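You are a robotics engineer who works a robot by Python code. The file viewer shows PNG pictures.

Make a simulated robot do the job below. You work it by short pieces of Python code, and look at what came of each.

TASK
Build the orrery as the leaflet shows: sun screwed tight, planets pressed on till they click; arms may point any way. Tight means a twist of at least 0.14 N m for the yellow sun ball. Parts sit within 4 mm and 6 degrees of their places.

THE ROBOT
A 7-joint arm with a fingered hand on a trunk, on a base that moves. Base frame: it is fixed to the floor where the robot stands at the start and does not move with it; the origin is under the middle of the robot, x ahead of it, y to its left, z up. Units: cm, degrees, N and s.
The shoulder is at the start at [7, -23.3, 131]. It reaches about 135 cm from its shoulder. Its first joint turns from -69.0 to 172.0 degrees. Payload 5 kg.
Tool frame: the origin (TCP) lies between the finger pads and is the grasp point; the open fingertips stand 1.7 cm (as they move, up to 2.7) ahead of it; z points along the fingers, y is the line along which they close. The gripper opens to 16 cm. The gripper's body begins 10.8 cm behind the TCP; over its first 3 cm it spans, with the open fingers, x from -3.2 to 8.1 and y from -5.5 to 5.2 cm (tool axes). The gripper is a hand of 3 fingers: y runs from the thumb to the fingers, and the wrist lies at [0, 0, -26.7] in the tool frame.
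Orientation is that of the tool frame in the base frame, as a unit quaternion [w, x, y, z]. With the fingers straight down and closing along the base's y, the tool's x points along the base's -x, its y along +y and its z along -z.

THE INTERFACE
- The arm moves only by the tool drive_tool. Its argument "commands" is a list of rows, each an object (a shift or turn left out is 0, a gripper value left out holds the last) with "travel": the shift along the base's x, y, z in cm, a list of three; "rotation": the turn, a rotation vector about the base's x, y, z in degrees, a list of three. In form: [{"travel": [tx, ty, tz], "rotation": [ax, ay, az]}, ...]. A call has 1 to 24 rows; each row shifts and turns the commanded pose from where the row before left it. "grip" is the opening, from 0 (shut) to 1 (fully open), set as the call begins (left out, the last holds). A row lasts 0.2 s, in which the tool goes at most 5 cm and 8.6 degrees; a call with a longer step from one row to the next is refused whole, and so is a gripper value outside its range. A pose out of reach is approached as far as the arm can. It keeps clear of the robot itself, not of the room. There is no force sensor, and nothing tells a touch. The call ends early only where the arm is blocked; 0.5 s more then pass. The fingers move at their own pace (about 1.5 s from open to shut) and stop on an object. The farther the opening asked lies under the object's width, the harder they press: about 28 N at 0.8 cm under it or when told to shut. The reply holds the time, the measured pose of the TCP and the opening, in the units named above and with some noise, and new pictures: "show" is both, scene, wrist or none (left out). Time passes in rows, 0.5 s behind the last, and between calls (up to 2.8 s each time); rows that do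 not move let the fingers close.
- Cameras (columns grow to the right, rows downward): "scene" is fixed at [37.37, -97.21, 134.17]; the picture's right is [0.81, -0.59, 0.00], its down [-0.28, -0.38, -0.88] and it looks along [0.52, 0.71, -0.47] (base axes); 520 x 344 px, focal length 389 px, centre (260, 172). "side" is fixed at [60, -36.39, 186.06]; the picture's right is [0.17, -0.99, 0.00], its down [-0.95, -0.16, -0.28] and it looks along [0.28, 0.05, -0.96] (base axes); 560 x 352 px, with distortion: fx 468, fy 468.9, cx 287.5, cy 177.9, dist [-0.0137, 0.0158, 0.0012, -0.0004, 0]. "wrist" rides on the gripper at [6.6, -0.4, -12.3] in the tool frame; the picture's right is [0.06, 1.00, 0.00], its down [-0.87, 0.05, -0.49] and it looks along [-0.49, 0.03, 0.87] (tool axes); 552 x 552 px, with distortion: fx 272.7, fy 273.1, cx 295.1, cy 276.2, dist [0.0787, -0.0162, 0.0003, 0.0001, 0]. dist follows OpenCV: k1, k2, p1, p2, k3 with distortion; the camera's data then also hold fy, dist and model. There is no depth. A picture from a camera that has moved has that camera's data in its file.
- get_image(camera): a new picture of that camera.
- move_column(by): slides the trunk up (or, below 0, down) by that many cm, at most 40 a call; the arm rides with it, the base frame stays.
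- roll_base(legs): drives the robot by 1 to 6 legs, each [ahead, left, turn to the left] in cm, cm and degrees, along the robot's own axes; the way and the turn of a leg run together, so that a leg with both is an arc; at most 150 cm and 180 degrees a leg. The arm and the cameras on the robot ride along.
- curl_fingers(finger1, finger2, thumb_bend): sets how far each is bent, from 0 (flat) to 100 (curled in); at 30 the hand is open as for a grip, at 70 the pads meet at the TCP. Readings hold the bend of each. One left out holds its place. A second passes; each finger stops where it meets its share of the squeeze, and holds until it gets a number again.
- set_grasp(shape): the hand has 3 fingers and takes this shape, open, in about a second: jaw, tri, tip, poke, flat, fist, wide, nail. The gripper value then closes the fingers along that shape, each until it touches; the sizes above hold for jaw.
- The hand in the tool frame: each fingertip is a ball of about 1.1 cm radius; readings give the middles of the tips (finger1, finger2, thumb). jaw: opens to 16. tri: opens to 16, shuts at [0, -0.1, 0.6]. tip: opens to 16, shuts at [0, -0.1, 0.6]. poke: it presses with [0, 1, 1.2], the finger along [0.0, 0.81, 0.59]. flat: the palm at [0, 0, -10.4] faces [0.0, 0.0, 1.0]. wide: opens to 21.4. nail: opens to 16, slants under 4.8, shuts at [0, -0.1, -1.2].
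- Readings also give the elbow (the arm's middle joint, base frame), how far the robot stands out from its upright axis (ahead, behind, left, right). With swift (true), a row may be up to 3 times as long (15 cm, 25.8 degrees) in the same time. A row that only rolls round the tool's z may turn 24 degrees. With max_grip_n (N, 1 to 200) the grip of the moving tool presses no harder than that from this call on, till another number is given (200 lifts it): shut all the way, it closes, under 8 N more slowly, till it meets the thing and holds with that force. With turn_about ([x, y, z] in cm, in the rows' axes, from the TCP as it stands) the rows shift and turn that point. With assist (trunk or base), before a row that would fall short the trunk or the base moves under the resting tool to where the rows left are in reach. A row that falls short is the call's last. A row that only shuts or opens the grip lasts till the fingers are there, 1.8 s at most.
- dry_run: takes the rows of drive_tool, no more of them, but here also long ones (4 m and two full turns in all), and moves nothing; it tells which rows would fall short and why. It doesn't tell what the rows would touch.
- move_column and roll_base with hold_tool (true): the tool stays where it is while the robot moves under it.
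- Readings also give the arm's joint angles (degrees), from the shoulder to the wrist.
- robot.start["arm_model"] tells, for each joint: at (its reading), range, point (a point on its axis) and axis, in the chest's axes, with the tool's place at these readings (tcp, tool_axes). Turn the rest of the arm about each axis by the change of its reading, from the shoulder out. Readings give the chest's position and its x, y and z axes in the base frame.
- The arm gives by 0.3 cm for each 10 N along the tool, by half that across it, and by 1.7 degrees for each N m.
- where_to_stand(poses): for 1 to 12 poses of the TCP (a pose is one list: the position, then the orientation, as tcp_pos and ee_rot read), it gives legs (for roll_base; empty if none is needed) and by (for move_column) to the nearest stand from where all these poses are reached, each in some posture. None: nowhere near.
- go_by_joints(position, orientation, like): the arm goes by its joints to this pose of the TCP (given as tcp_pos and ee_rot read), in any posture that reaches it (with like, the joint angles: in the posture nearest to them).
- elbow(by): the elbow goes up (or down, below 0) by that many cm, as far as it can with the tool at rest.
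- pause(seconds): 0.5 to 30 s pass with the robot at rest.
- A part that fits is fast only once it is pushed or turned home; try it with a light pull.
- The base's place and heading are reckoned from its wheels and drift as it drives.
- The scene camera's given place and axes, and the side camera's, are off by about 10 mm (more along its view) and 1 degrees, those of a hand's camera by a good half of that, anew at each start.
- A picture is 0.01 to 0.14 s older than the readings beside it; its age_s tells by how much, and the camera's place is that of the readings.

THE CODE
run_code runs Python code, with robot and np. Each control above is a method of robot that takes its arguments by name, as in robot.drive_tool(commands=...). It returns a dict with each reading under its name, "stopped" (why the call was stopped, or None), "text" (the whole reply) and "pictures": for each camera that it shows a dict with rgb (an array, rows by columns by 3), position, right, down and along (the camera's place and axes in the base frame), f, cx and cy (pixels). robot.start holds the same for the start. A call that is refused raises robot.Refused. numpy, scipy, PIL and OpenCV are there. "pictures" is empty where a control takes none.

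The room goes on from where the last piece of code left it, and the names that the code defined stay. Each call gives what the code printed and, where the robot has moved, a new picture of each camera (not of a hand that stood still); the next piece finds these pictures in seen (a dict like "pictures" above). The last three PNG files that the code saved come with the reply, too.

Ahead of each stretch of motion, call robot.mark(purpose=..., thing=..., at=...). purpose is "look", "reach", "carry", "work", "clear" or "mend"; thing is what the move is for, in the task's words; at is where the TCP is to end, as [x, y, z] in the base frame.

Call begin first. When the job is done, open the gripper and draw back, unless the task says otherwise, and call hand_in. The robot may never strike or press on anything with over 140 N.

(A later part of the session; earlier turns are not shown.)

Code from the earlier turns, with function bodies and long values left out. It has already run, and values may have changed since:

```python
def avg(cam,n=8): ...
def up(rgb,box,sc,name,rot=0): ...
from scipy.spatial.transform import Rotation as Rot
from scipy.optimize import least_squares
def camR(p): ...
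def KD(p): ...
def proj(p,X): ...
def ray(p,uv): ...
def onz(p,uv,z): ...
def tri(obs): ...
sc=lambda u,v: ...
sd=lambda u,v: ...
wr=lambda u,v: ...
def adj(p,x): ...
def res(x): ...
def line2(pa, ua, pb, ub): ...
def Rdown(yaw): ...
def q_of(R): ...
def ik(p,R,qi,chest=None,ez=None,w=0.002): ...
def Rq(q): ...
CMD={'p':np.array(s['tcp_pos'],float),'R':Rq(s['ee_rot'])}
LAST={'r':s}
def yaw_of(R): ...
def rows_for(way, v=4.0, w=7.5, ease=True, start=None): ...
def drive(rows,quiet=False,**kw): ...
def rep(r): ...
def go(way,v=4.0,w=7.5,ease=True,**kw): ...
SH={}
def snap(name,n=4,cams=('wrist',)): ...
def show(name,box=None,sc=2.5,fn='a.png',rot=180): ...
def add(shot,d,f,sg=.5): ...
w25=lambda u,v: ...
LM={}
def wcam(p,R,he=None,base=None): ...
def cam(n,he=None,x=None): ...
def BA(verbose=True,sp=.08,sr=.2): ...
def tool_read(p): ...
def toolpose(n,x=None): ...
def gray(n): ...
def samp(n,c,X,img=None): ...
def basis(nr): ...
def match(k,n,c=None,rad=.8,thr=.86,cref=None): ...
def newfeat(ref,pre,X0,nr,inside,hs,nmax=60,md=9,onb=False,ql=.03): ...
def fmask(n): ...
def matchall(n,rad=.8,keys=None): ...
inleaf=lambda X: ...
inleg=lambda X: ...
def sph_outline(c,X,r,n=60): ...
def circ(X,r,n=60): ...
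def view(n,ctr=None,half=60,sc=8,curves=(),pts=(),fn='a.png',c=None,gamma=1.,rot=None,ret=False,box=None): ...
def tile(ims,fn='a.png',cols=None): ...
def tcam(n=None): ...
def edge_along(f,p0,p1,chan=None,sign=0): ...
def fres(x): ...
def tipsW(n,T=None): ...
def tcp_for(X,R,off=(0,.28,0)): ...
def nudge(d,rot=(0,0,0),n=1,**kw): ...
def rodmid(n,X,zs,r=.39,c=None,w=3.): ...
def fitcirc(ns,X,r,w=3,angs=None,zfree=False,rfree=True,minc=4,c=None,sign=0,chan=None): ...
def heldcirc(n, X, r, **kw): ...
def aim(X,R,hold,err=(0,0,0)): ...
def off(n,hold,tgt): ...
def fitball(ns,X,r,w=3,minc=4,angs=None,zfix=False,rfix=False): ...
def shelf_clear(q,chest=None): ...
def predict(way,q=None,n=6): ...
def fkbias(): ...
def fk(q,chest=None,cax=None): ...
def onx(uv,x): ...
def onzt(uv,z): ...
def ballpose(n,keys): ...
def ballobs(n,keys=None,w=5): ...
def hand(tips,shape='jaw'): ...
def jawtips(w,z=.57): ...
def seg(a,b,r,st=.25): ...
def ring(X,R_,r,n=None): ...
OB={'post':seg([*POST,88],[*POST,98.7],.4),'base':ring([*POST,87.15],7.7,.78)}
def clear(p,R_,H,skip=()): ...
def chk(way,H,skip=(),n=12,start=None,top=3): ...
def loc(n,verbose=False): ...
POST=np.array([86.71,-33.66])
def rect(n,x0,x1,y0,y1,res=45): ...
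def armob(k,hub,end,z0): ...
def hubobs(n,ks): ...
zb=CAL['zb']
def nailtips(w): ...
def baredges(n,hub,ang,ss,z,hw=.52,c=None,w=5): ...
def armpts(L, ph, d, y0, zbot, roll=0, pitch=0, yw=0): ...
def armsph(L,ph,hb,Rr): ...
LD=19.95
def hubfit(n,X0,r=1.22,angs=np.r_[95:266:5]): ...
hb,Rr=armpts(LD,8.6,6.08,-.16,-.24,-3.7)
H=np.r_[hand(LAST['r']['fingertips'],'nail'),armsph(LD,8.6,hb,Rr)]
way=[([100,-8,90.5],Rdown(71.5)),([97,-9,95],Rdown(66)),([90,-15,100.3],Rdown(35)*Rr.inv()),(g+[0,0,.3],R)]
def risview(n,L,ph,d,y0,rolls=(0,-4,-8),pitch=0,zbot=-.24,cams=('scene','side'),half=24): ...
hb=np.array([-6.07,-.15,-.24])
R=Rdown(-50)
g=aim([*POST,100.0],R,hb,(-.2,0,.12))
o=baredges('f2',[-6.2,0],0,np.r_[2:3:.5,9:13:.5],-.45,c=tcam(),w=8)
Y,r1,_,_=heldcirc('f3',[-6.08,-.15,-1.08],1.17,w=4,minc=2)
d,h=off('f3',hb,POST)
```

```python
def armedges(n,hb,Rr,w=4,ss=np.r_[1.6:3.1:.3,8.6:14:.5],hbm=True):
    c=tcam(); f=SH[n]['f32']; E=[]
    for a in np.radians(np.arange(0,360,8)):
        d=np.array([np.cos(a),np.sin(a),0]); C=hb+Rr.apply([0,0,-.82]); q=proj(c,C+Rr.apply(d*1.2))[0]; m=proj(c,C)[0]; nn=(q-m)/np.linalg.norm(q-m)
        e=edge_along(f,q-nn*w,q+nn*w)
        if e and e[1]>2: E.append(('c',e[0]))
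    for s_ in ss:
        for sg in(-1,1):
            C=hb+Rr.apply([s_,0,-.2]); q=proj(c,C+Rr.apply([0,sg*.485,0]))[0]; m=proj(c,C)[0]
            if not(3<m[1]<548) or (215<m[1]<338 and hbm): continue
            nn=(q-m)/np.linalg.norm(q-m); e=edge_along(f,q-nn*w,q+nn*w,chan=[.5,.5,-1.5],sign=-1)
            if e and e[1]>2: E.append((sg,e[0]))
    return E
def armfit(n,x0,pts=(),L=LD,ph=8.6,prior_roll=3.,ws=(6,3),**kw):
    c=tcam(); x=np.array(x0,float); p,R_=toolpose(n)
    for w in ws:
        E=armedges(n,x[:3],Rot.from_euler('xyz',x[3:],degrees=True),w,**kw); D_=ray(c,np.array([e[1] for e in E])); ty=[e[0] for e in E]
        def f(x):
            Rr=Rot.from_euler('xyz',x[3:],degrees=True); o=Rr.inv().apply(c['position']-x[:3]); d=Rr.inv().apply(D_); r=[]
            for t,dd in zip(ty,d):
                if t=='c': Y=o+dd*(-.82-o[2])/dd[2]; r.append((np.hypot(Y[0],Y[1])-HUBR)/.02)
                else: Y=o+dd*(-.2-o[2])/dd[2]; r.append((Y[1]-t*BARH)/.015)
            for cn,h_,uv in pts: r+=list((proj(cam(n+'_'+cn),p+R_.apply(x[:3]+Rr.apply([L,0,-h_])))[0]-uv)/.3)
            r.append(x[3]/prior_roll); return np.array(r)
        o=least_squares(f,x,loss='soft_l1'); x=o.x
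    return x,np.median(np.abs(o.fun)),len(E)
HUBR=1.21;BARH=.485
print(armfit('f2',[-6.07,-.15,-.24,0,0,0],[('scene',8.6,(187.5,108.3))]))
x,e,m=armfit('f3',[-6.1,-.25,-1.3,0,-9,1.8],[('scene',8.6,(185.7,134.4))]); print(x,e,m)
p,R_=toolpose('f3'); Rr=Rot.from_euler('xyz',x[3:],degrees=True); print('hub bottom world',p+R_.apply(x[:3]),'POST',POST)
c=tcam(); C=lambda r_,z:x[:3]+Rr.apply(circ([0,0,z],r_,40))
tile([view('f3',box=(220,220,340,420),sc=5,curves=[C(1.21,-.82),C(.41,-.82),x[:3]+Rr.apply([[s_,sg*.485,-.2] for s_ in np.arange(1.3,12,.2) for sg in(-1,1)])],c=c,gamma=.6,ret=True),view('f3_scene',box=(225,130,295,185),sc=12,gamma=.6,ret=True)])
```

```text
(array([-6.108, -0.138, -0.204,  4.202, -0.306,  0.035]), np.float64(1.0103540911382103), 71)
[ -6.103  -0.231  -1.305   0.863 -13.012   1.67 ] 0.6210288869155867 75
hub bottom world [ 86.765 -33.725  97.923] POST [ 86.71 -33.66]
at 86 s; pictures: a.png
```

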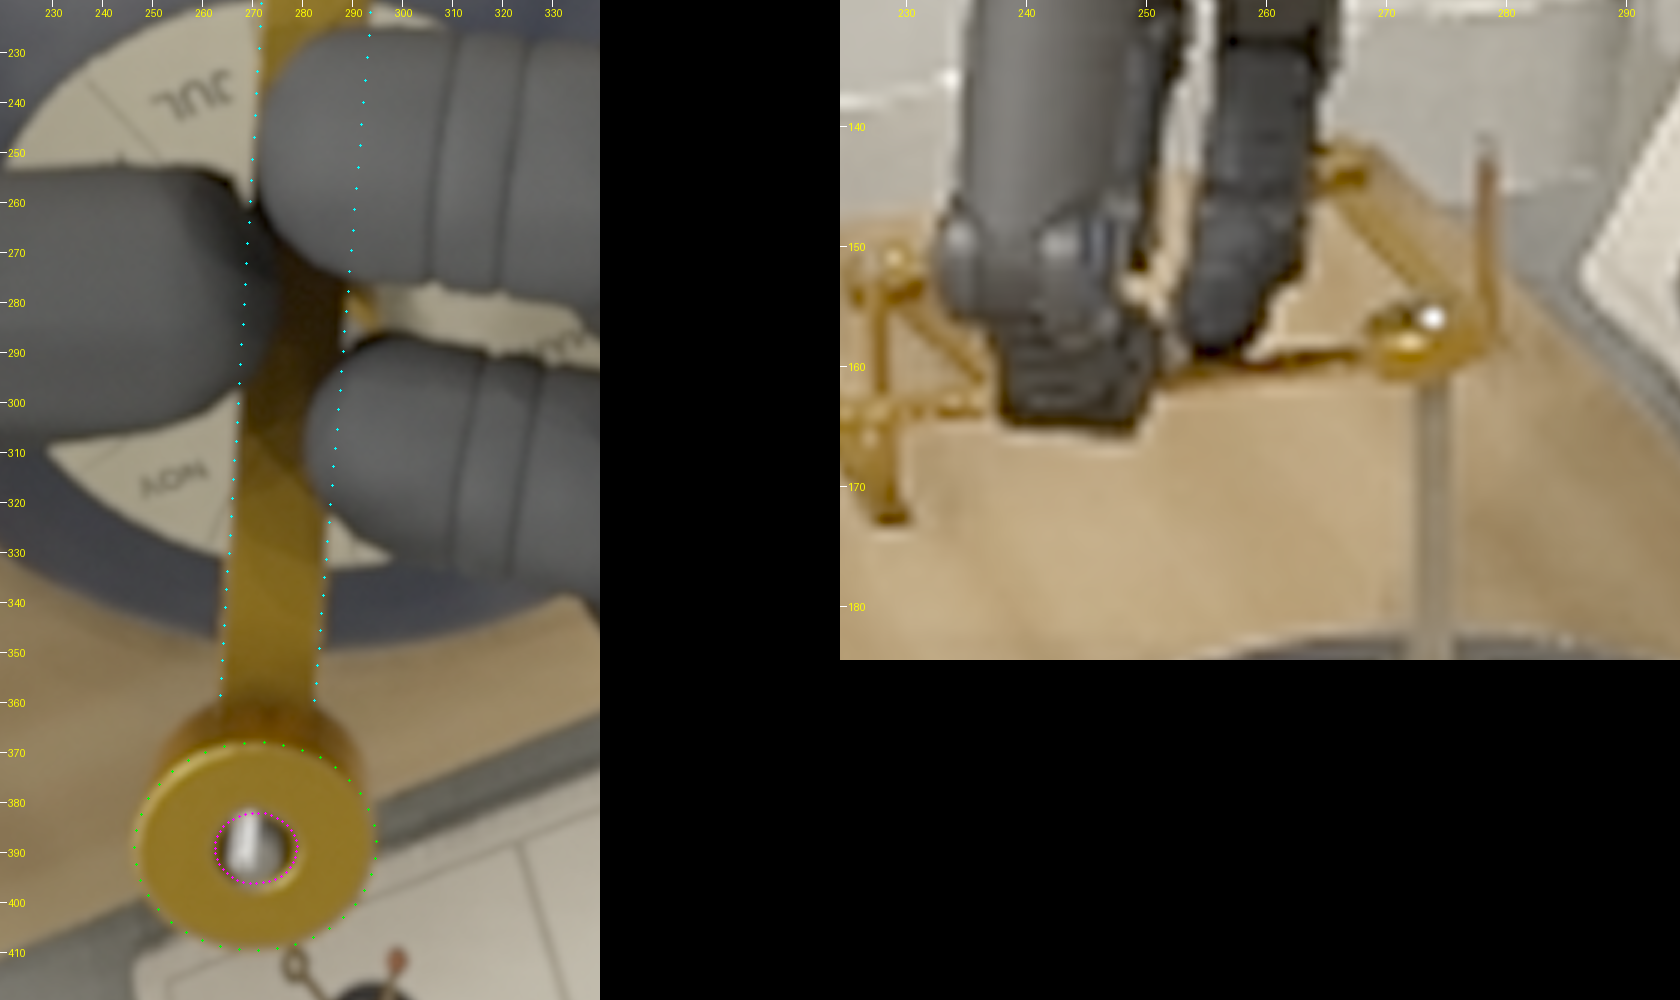

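```python
robot.mark(purpose='mend',thing='Neptune arm (longest)',at=[86.6,-33.9,97.3])
p,R_=toolpose('f3'); Ra=R_*Rr; HB=p+R_.apply(x[:3]); err=p-CMD['p']
Rg=Rdown(-49)*Rot.from_euler('y',-13,degrees=True)
g=aim(HB+Ra.apply([0,0,-.52]),Rg,[0,.3,-1.2],err); print(g)
r=drive([{'travel':[0,0,0]}]*2+rows_for([(g,Rg)],v=1.6,w=4),grip=3.7/16)
snap('f4',4,('wrist','scene')); loc('f4')
p,R_=toolpose('f4'); hb0=R_.inv().apply(HB-p); print(hb0)
x4,e,m=armfit('f4',[*hb0,0,0,0],ss=np.r_[1.6:12:.5],hbm=False); print(x4,e,m,p+R_.apply(x4[:3]))
Rr4=Rot.from_euler('xyz',x4[3:],degrees=True); C=lambda r_,z:x4[:3]+Rr4.apply(circ([0,0,z],r_,40))
tile([view('f4',box=(210,190,360,340),sc=5,curves=[C(1.21,-.82),C(.41,-.82)],c=tcam(),gamma=.6,ret=True),view('f4_scene',box=(180,110,300,200),sc=7,gamma=.6,ret=True)])
```

```text
[ 86.773 -34.071  97.113]
t 88.5 cmd [ 86.77 -34.07  97.11] tcp [86.43, -33.97, 97.2] err [-0.34  0.1   0.09] rot err [-0.07  0.17  0.13] yaw -48.8 grip 3.67 nail
   q [112.9, 36.7, -125.6, 94.5, -70.6, 3.5, 103.6] tips [[1.55, 2.89, -1.27], [-1.47, 2.92, -1.12], [-0.04, -3.11, -1.31]] bend [65.0, 65.0, 51.0] chest [0.61, -0.48, 131.1]
f4 feats 60 4 tool [ 86.46 -34.02  97.26] -cmd [-0.31  0.05  0.15] rot-cmd [-0.13  0.03  0.14]
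[-0.127  0.421 -0.651]
[-0.139  0.449 -0.671  0.059 -2.409  1.828] 0.7375039214682244 75 [ 86.791 -33.712  97.945]
at 89 s; pictures: scene, wrist, side, a.png
```

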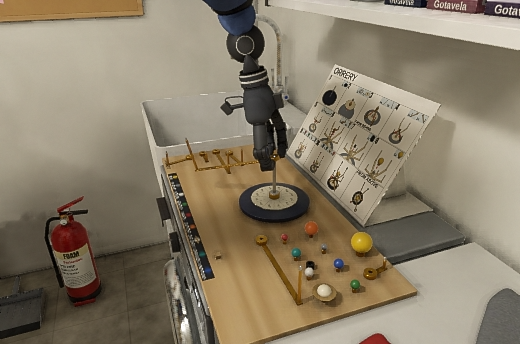

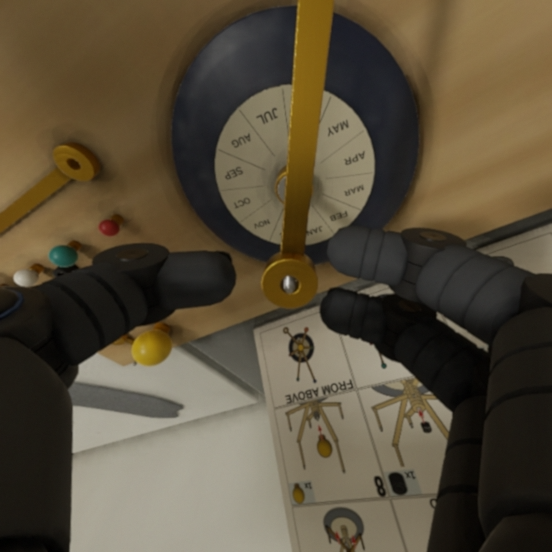

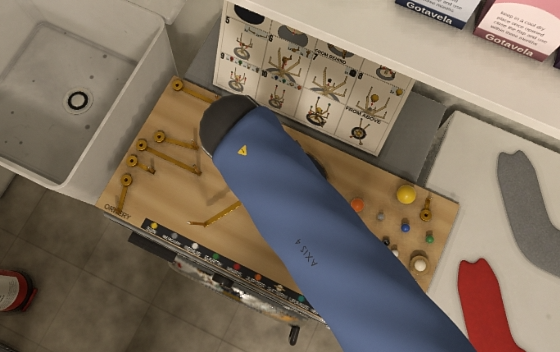

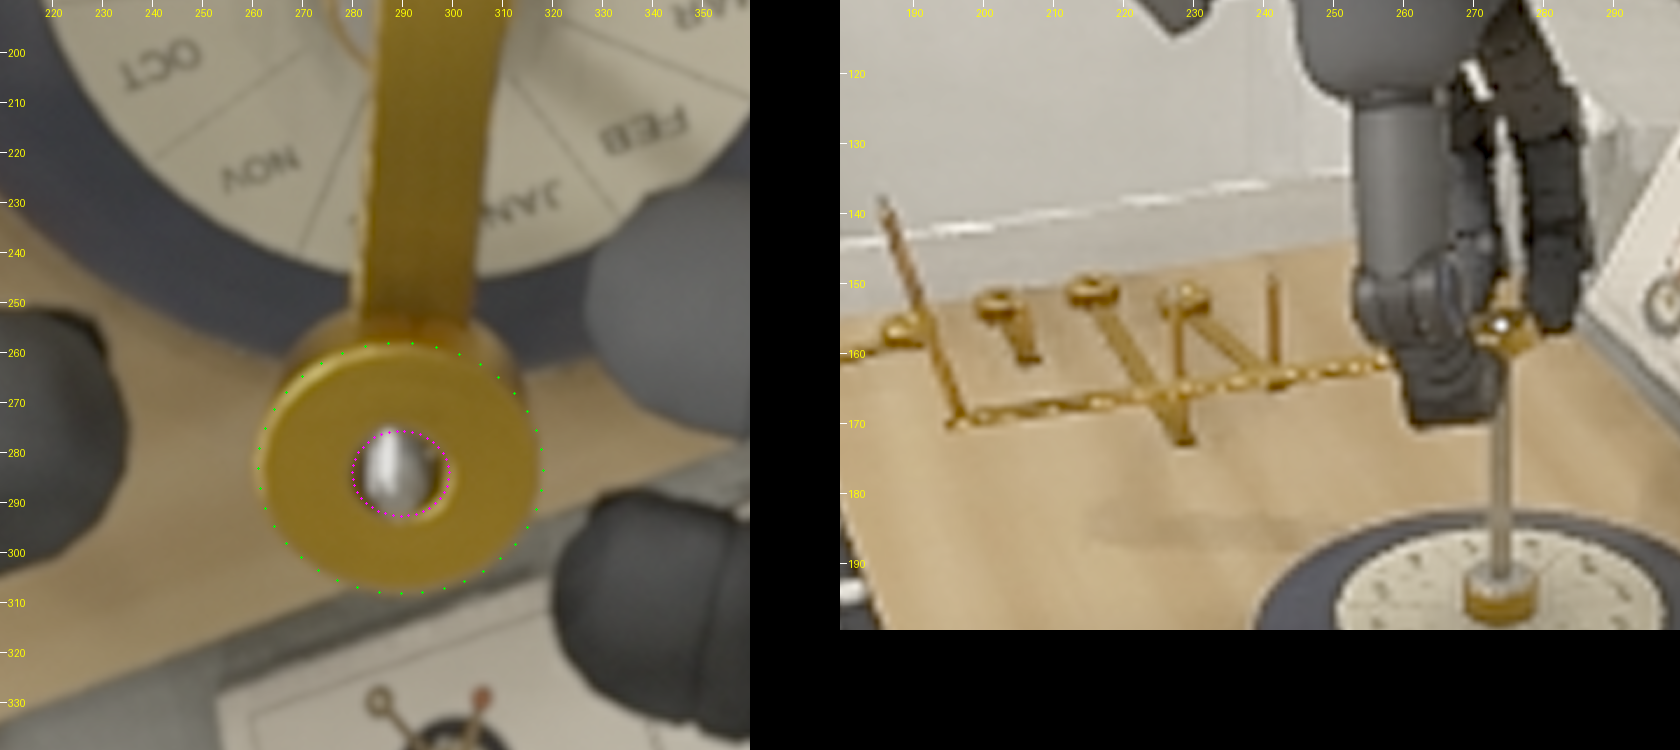

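```python
p,R_=toolpose('f4'); Ra=R_*Rr4; HB=p+R_.apply(x4[:3]); err=p-CMD['p']
Rg=Rdown(-50)*Rot.from_euler('y',-15.4,degrees=True)
g=aim(HB+Ra.apply([0,0,-.5]),Rg,[0,.3,-1.2],err); print(g-CMD['p'])
r=go([(g,Rg)],quiet=True)
r=nudge([0,0,0],n=7,grip=0,max_grip_n=14)
snap('f5',4,('wrist','scene')); loc('f5')
p,R_=toolpose('f5'); hb0=R_.inv().apply(HB-p); print(hb0)
def showarm(n,x,box=(210,190,360,340),sc=5):
    Rr_=Rot.from_euler('xyz',x[3:],degrees=True); C=lambda r_,z:x[:3]+Rr_.apply(circ([0,0,z],r_,40))
    return view(n,box=box,sc=sc,curves=[C(1.21,-.82),C(.41,-.82),x[:3]+Rr_.apply([[s_,sg*.485,-.2] for s_ in np.arange(1.3,12,.2) for sg in(-1,1)])],c=tcam(),gamma=.6,ret=True)
x5,e,m=armfit('f5',[*hb0,0,0,0],ss=np.r_[3:12:.5],hbm=False,ws=(4,2)); print(x5,e,m,p+R_.apply(x5[:3]))
tile([showarm('f5',x5),view('f5_scene',box=(180,110,300,200),sc=7,gamma=.6,ret=True)])
```

```text
[ 0.217 -0.026  0.009]
t 91.9 cmd [ 86.99 -34.1   97.12] tcp [86.73, -34.13, 97.22] err [-0.26 -0.03  0.1 ] rot err [-0.31 -0.07 -0.2 ] yaw -50.2 grip 1.13 nail
   q [113.0, 35.9, -125.9, 95.1, -71.3, 1.2, 106.2] tips [[1.52, 1.62, -1.09], [-1.54, 1.48, -1.17], [0.02, -1.89, -1.36]] bend [72.0, 73.0, 57.0] chest [0.63, -0.48, 131.1]
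f5 feats 32 3 tool [ 86.69 -34.01  97.31] -cmd [-0.3   0.09  0.19] rot-cmd [-0.27  0.03 -0.2 ]
[-0.014  0.268 -0.658]
[-0.002  0.267 -0.656 -1.232  1.78  -0.71 ] 0.47598919681473933 67 [ 86.784 -33.704  97.94 ]
at 92 s; pictures: scene, wrist, side, a.png
```

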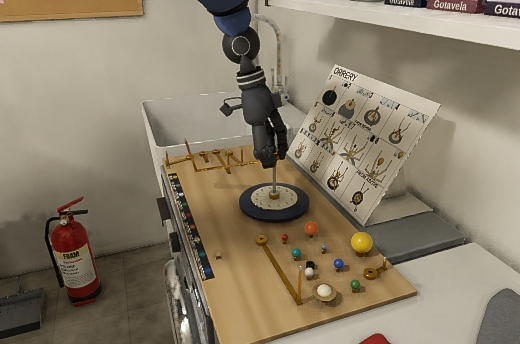

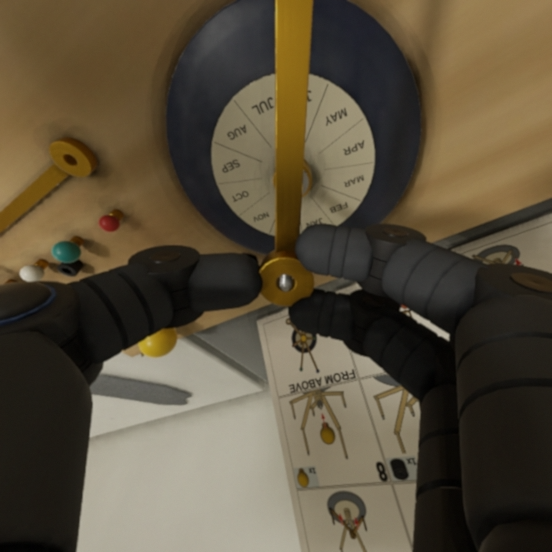

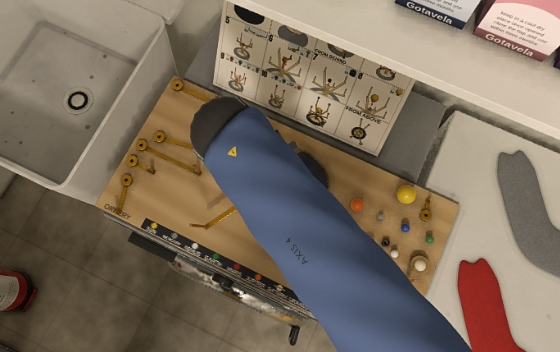

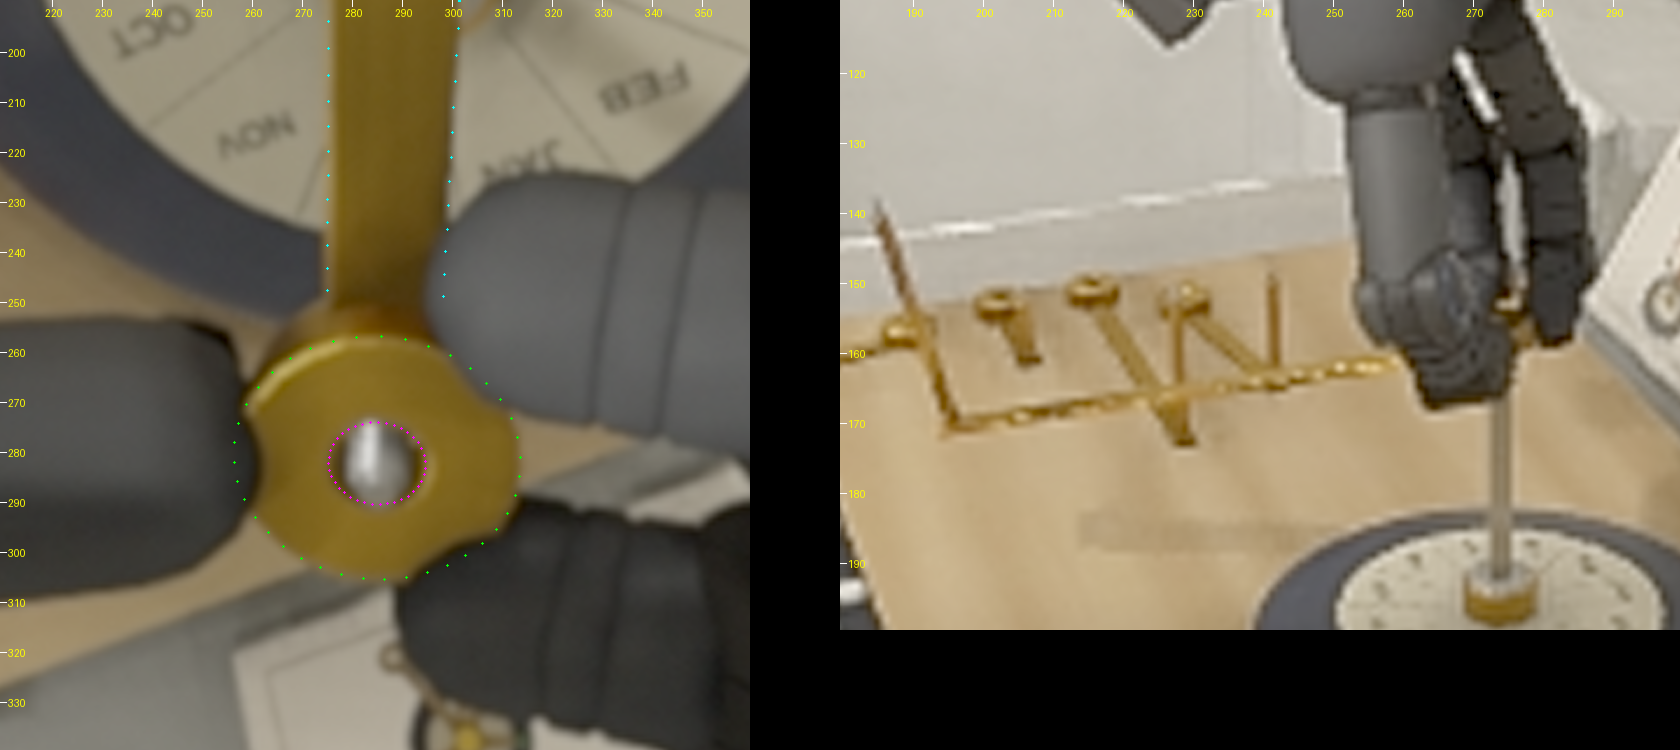

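```python
hb=np.array([-.005,.267,-.657]); p,R_=toolpose('f5'); err=p-CMD['p']
R=Rdown(-50); way=[]
HB=p+R_.apply(hb)
for a in(.25,.5,.75,1):
    Ri=Rdown(-50)*Rot.from_euler('y',-15.4*(1-a),degrees=True); T=HB+a*(np.array([*POST,97.94])-HB)
    way.append((aim(T,Ri,hb,err+a*np.array([.08,-.03,0])),Ri))
r=go(way,w=2.6,ease=False)
snap('f6',4,('wrist','scene')); loc('f6'); d,h=off('f6',hb,POST)
x6,e,m=armfit('f6',[*hb,0,0,0],ss=np.r_[3:12:.5],hbm=False,ws=(4,2)); print(x6,e,m)
p,R_=toolpose('f6')
cv=[p+R_.apply(hb+Rot.from_euler('y',-k,degrees=True).apply(np.r_[np.c_[np.linspace(2,LD,20),np.zeros(20),np.full(20,-.1)],np.c_[np.full(12,LD),np.zeros(12),-np.linspace(.2,8.6,12)]])) for k in(0,2,4)]
tile([showarm('f6',x6),view('f6_scene',box=(180,105,300,195),sc=7,curves=cv,gamma=.6,ret=True)])
```

```text
t 93.5 cmd [ 86.72 -33.89  97.1 ] tcp [86.63, -33.79, 97.29] err [-0.09  0.1   0.19] rot err [-0.16  0.2  -0.16] yaw -50.2 grip 1.02 nail
   q [110.6, 38.0, -122.8, 86.7, -71.3, 16.9, 96.9] tips [[1.52, 1.62, -1.09], [-1.54, 1.48, -1.17], [-0.02, -1.88, -1.32]] bend [72.0, 73.0, 57.0] chest [0.73, -0.7, 131.18]
f6 feats 45 2 tool [ 86.52 -33.83  97.31] -cmd [-0.2   0.06  0.21] rot-cmd [-0.05  0.07 -0.06]
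held point [ 86.728 -33.66   97.966] to go [-0.018 -0.   ] tilt [0.07 0.05]
[-0.132  0.184 -0.455  4.027 -0.195 -1.149] 0.7403109034852825 68
at 94 s; pictures: scene, wrist, side, a.png
```

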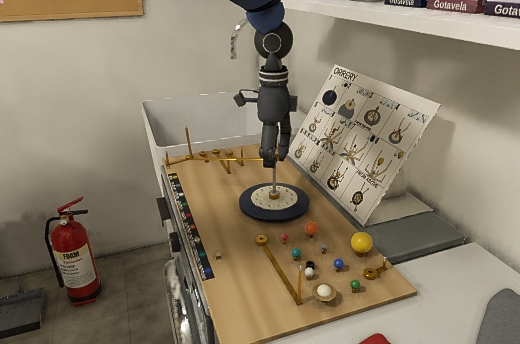

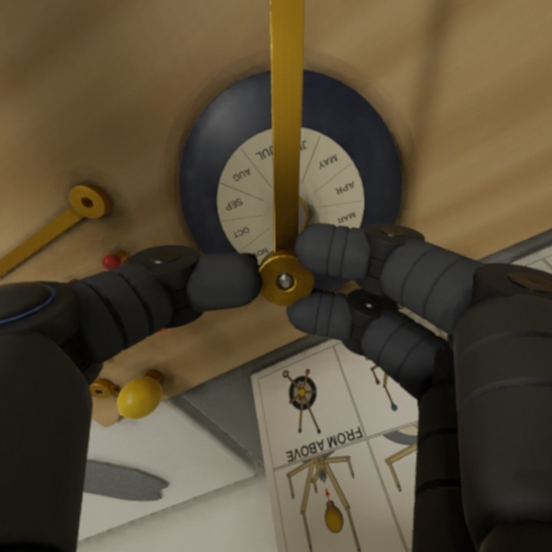

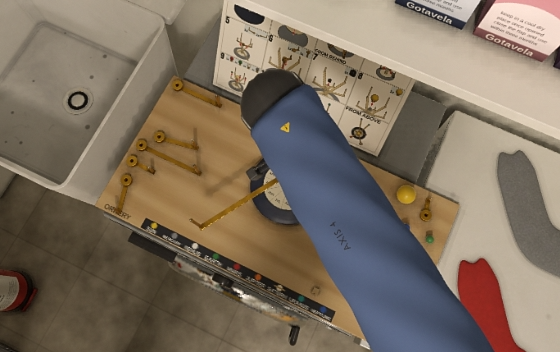

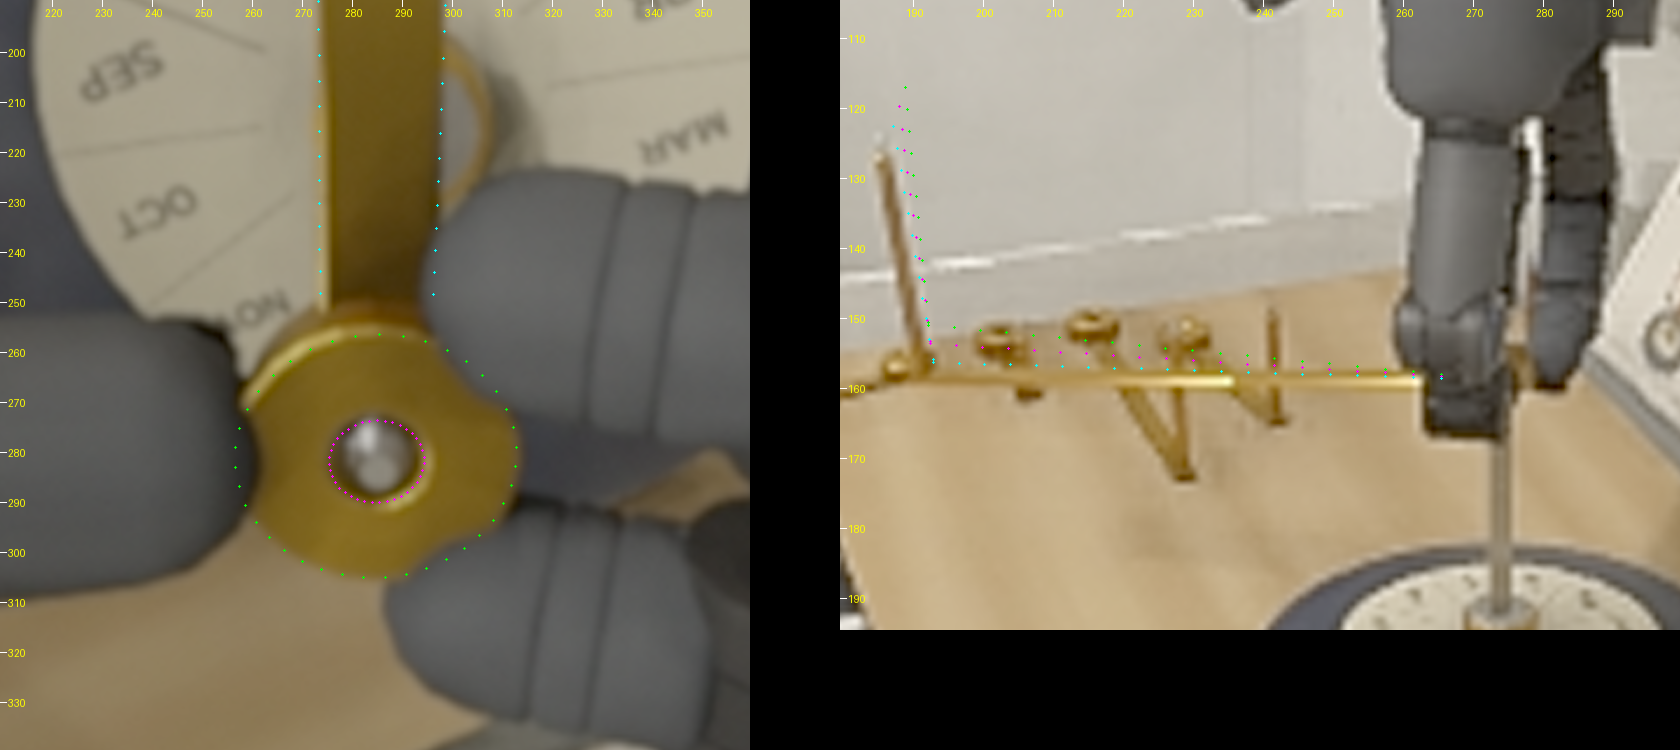

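```python
p,R_=toolpose('f6'); err=p-CMD['p']; hb=np.array([-.04,.267,-.657])
R=Rdown(-50)*Rot.from_euler('y',4.8,degrees=True); g=aim([*POST,97.94],R,hb,err)
r=drive(rows_for([(g,R)],w=2.5,ease=False)+[{'travel':[0,0,-z]} for z in(.25,.3,.35,.5)])
snap('f7',4,('wrist','scene')); loc('f7'); d,h=off('f7',hb,POST)
p,R_=toolpose('f7')
def armcv(p,R_,hb,L,ph,ks): return [p+R_.apply(hb+Rot.from_euler('y',-k,degrees=True).apply(np.r_[np.c_[np.linspace(2,L,20),np.zeros(20),np.full(20,-.1)],np.c_[np.full(12,L),np.zeros(12),-np.linspace(.2,ph,12)]])) for k in ks]
tile([showarm('f7',np.r_[hb,0,-5,-1.1]),view('f7_scene',box=(180,105,300,195),sc=7,curves=armcv(p,R_,hb,LD,8.6,(4.8,6.8,8.8)),gamma=.6,ret=True)])
```

```text
t 95.0 cmd [ 86.65 -33.82  95.68] tcp [86.55, -33.68, 95.75] err [-0.1   0.14  0.07] rot err [-0.08  0.3  -0.09] yaw -50.1 grip 1.06 nail
   q [109.0, 38.0, -122.9, 83.7, -70.6, 21.6, 94.4] tips [[1.59, 1.57, -1.24], [-1.54, 1.48, -1.17], [-0.03, -1.92, -1.43]] bend [72.0, 73.0, 57.0] chest [0.77, -0.68, 131.15]
f7 feats 38 1 tool [ 86.46 -33.73  95.83] -cmd [-0.18  0.08  0.16] rot-cmd [-0.1   0.19 -0.06]
held point [ 86.733 -33.634  96.481] to go [-0.023 -0.026] tilt [ 3.27 -3.58]
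at 95 s; pictures: scene, wrist, side, a.png
```

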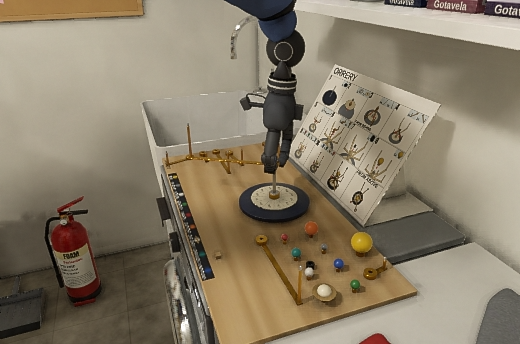

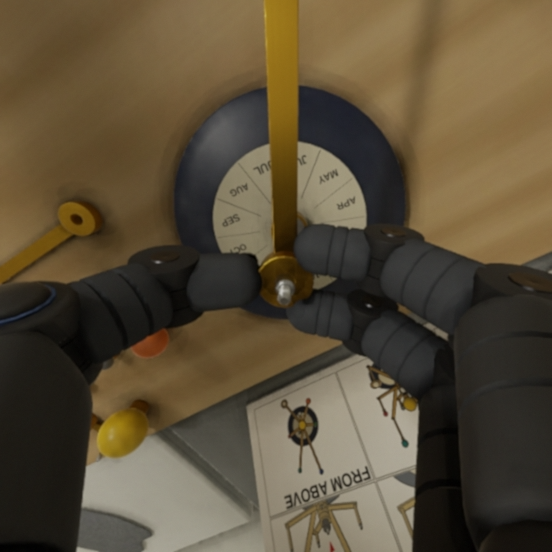

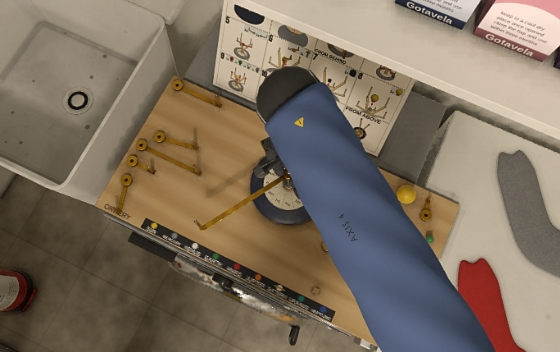

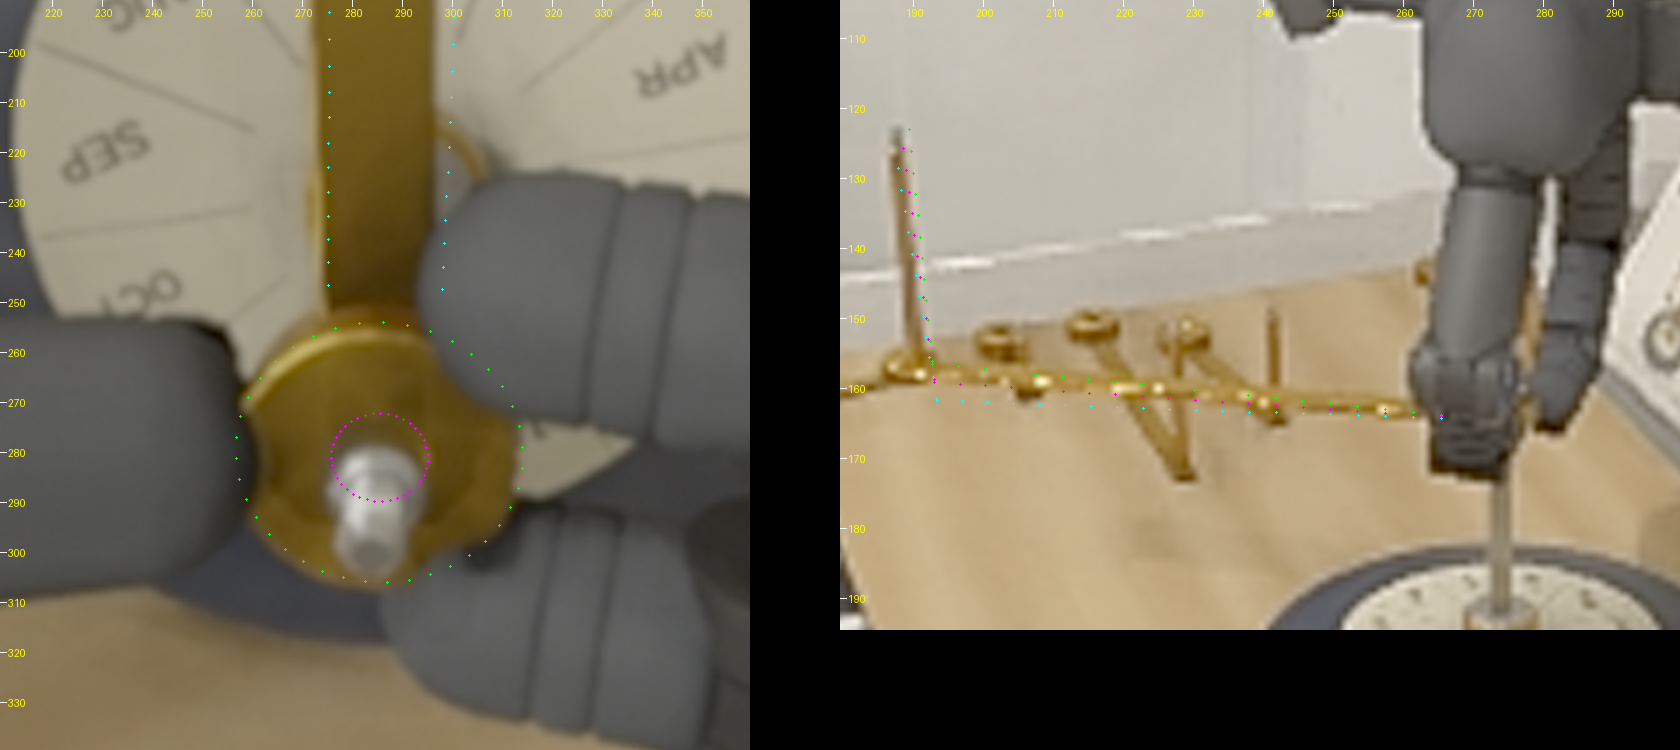

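```python
robot.mark(purpose='carry',thing='Neptune arm (longest)',at=[86.6,-33.8,88.9])
dz=h[2]-89.52
r=drive([{'travel':[d[0],d[1],-.8]}]+[{'travel':[0,0,-(dz-.8-.9)/4]}]*4+[{'travel':[0,0,-.6]},{'travel':[0,0,-.3]}])
snap('f8',4,('wrist','scene')); loc('f8'); d,h=off('f8',hb,POST)
p,R_=toolpose('f8')
tile([showarm('f8',np.r_[hb,0,-5,-1.1]),view('f8_scene',box=(180,125,300,215),sc=7,curves=armcv(p,R_,hb,LD,8.6,(4.8,6.8,8.8)),gamma=.6,ret=True)])
```

```text
t 96.6 cmd [ 86.63 -33.84  88.71] tcp [86.46, -33.69, 88.97] err [-0.17  0.15  0.26] rot err [-0.13  0.19  0.06] yaw -50.0 grip 1.11 nail
   q [104.2, 37.7, -123.4, 82.6, -66.6, 18.7, 94.6] tips [[1.59, 1.57, -1.24], [-1.54, 1.28, -1.3], [-0.03, -1.92, -1.43]] bend [73.0, 74.0, 57.0] chest [0.78, -0.53, 131.2]
f8 feats 16 0 tool [ 86.53 -33.76  89.15] -cmd [-0.1   0.09  0.43] rot-cmd [-0.08  0.11 -0.09]
held point [ 86.795 -33.657  89.796] to go [-0.085 -0.003] tilt [ 3.19 -3.6 ]
at 97 s; pictures: scene, wrist, side, a.png
```

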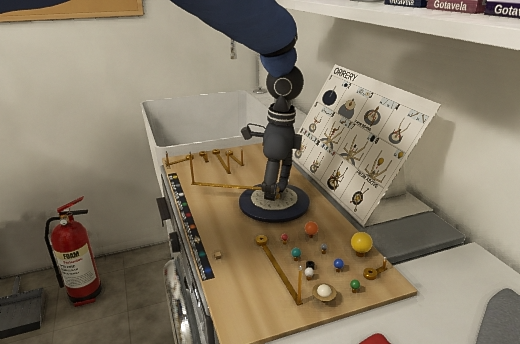

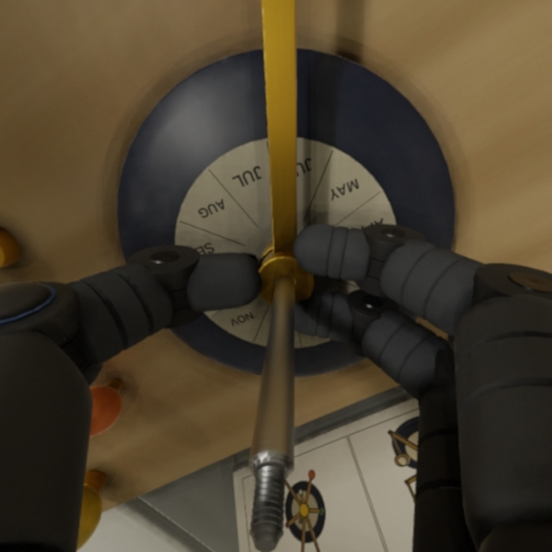

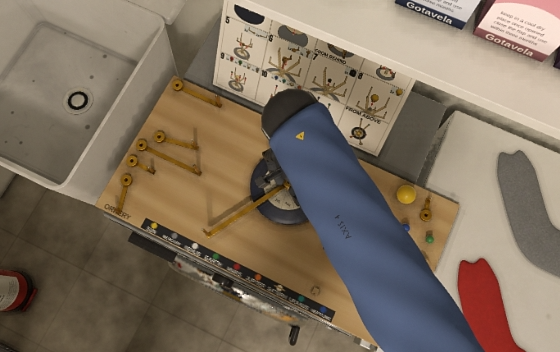

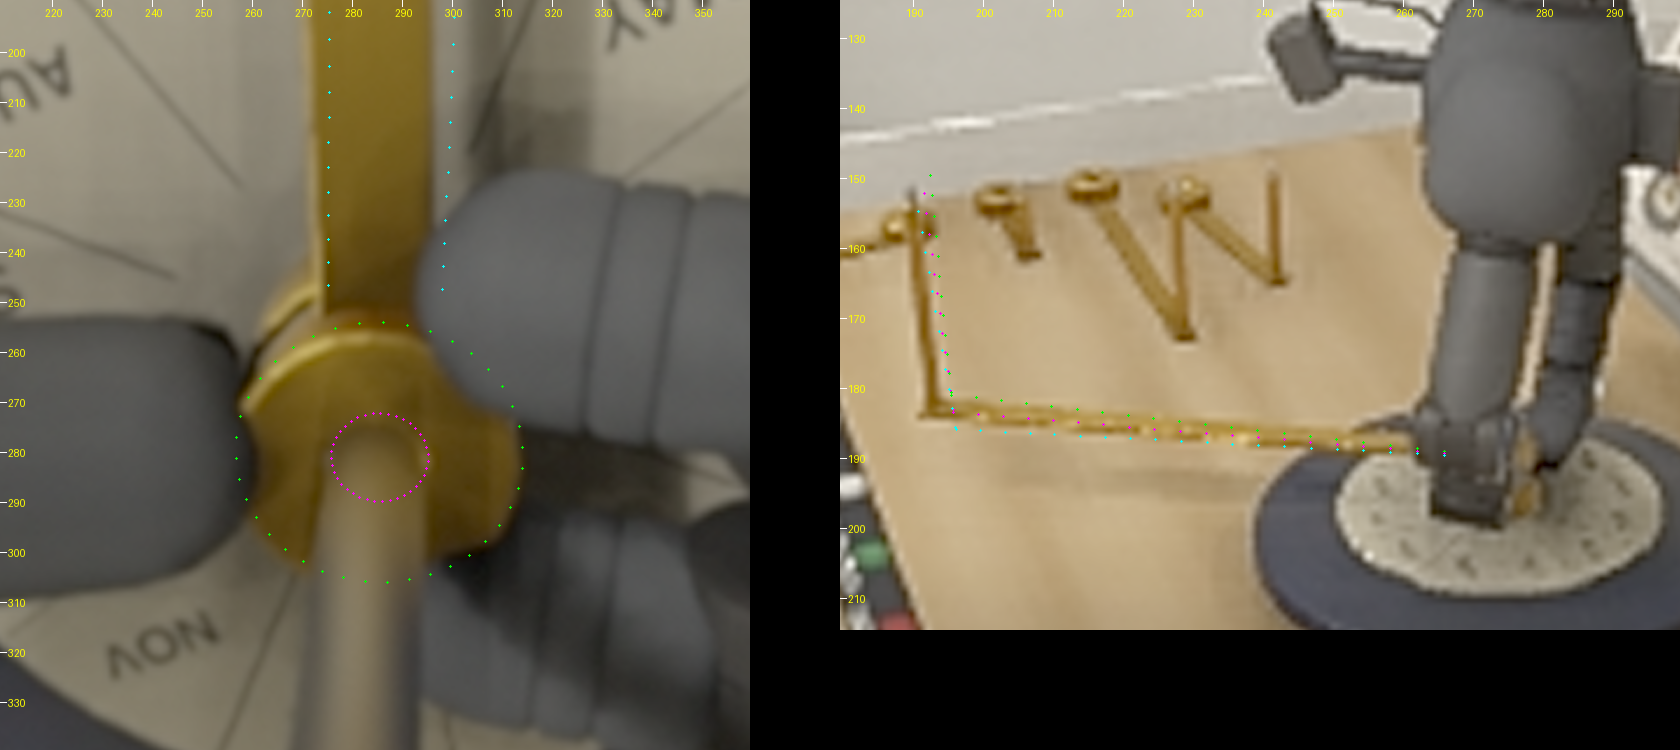

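```python
LEN=dict(D=19.95,A=17.9,F=14.55,C=11.1,E=8.7,H=6.95,G=5.3,B=3.45); TH={}; ZS={}
def placed(k,th,z0):
    TH[k]=th; ZS[k]=z0; armob(k,POST,POST+LEN[k]*np.array([np.cos(np.radians(th)),np.sin(np.radians(th))]),z0)
placed('D',131.6,89.5)
def dirv(a): return np.array([np.cos(np.radians(a)),np.sin(np.radians(a)),0])
HA=LM['hA'].copy(); angA=-104.4; RA=Rdown(angA+180)
for d_ in(4.4,4.8,5.2,5.6):
    G=HA+d_*dirv(angA); print(d_,{k:round(v,2) for k,v in clear(np.array([G[0],G[1],86.15]),RA,hand(nailtips(2.3),'nail'),skip=('armA',)).items() if v<2})
G=HA+4.8*dirv(angA); g=aim([G[0],G[1],zb+.9],RA,[0,0,0],(-.2,.1,.2)); p0=CMD['p'].copy()
way=[(p0+[0,0,5],Rdown(-50)),(p0+[0,0,11.3],Rdown(-45)),([79,-42,100],Rdown(15)),([74.4,-48.8,92],RA),(g,RA)]
chk(way,hand(nailtips(3.7),'nail'),skip=('armA','armD'))
```

```text
4.4 {'jup': np.float64(1.94), 'mars': np.float64(0.35), 'ura': np.float64(1.01)}
4.8 {'mars': np.float64(0.74), 'ura': np.float64(0.61)}
5.2 {'mars': np.float64(1.13), 'ura': np.float64(0.22)}
5.6 {'mars': np.float64(1.53), 'ura': np.float64(-0.18)}
 -> [ 86.6 -33.8  93.7] [('post', 0.64), ('base', 2.72), ('mars', 8.49)]
 -> [ 86.6 -33.8 100. ] [('post', 1.52), ('base', 7.44), ('jup', 11.52)]
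 -> [ 79 -42 100] [('post', 1.16), ('jup', 11.66), ('mars', 11.77)]
 -> [ 74.4 -48.8  92. ] [('ura', 3.86), ('mars', 4.27), ('jup', 5.16)]
 -> [ 74.3 -48.9  87. ] [('ura', 0.73), ('mars', 0.99), ('jup', 2.18)]
at 97 s; pictures: none, as the robot has not moved
```

```python
robot.mark(purpose='clear',thing='Neptune arm (longest)',at=[86.6,-33.8,100])
r=drive([{'travel':[0,0,0]}]*2+rows_for(way[:2],v=3.5),grip=3.7/16,quiet=True)
robot.mark(purpose='reach',thing='Uranus arm',at=[float(G[0]),float(G[1]),86.1])
r=go(way[2:3]+[([74.3,-48.9,90],RA)],v=3.5,w=8.4,grip=2.3/16)
snap('g1',4,('wrist','scene','side')); loc('g1')
cv=[circ([*POST,89.5],1.15),circ([*POST,90.35],1.2)]
tile([view('g1',box=(0,0,552,552),sc=1.4,curves=[circ(HA,1.2)],gamma=.7,ret=True),view('g1_scene',[*POST,89.6],14,27,cv,gamma=.7,ret=True)])
```

```text
t 103.2 cmd [ 74.3 -48.9  90. ] tcp [74.08, -48.72, 90.07] err [-0.22  0.18  0.07] rot err [ 0.16 -0.02  0.02] yaw 75.6 grip 2.33 nail
   q [112.3, 56.4, -128.8, 100.0, -68.3, 8.2, -34.6] tips [[1.49, 2.24, -1.19], [-1.52, 2.22, -1.18], [0.0, -2.29, -1.27]] bend [70.0, 70.0, 55.0] chest [0.59, -0.66, 130.95]
g1 feats 12 3 tool [ 74.15 -48.77  90.12] -cmd [-0.15  0.13  0.12] rot-cmd [ 0.11 -0.08  0.12]
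at 103 s; pictures: scene, wrist, side, a.png
```

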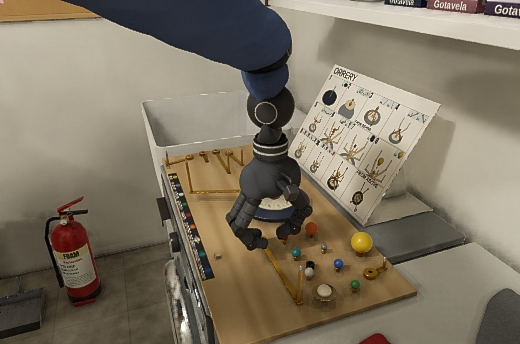

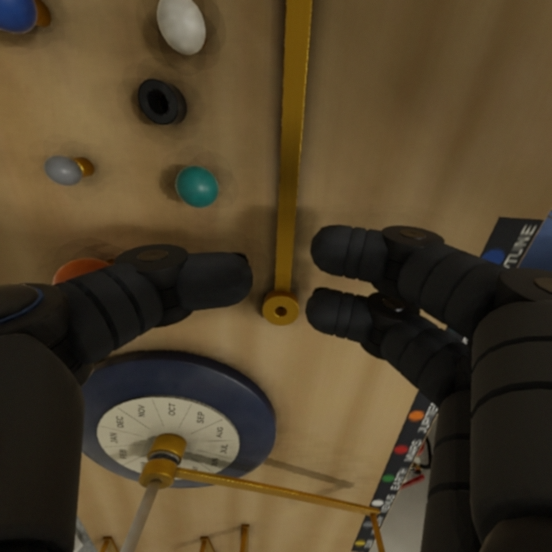

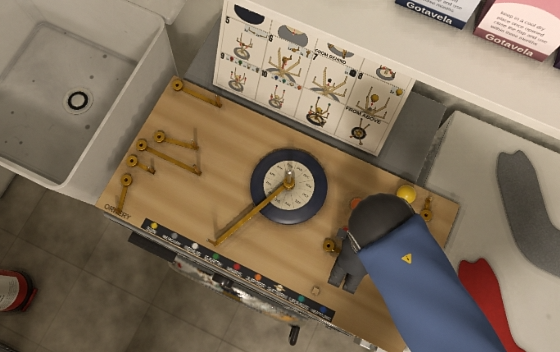

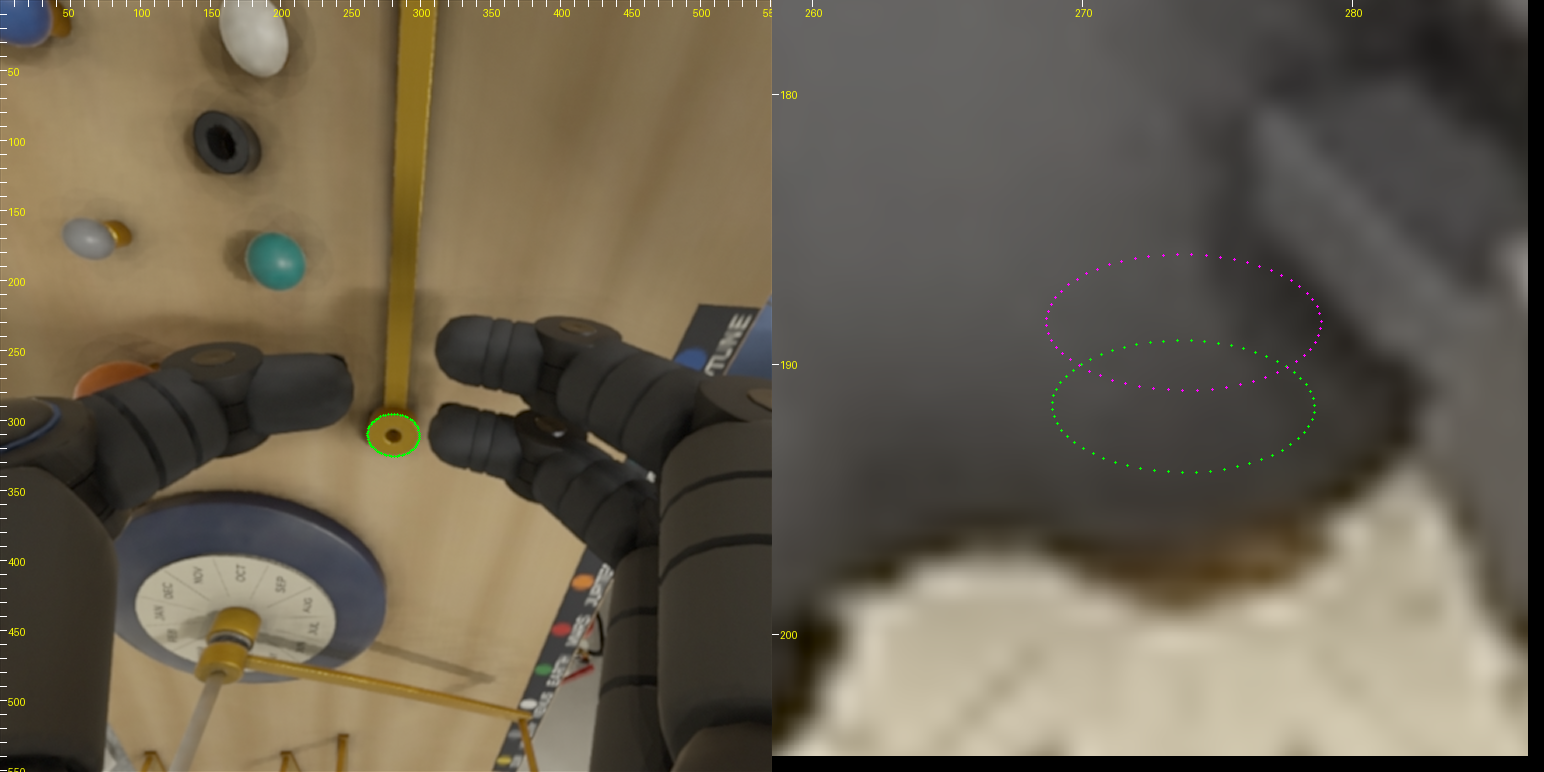

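```python
cv=[circ([*POST,89.35],1.25),circ([*POST,89.52],1.12),circ([*POST,90.35],1.2)]
tile([view('g1',[*POST,89.6],35,11,gamma=.7,ret=True),view('g1',[*POST,89.6],35,11,cv,gamma=.7,ret=True)])
e_=tri([(cam('g1_side'),(214.2,241.3)),(cam('g1_scene'),(189.3,192.0))]); print(e_, np.degrees(np.arctan2(*(e_[0][:2]-POST)[::-1])))
tile([view('g1_scene',box=(175,150,245,205),sc=10,gamma=.7,ret=True),view('g1_side',box=(195,215,250,260),sc=12,gamma=.7,ret=True)],'b.png')
```

```text
(array([ 71.607, -20.282,  88.533]), [1.8, 1.6]) 138.4655367301715
at 103 s; pictures: a.png, b.png
```

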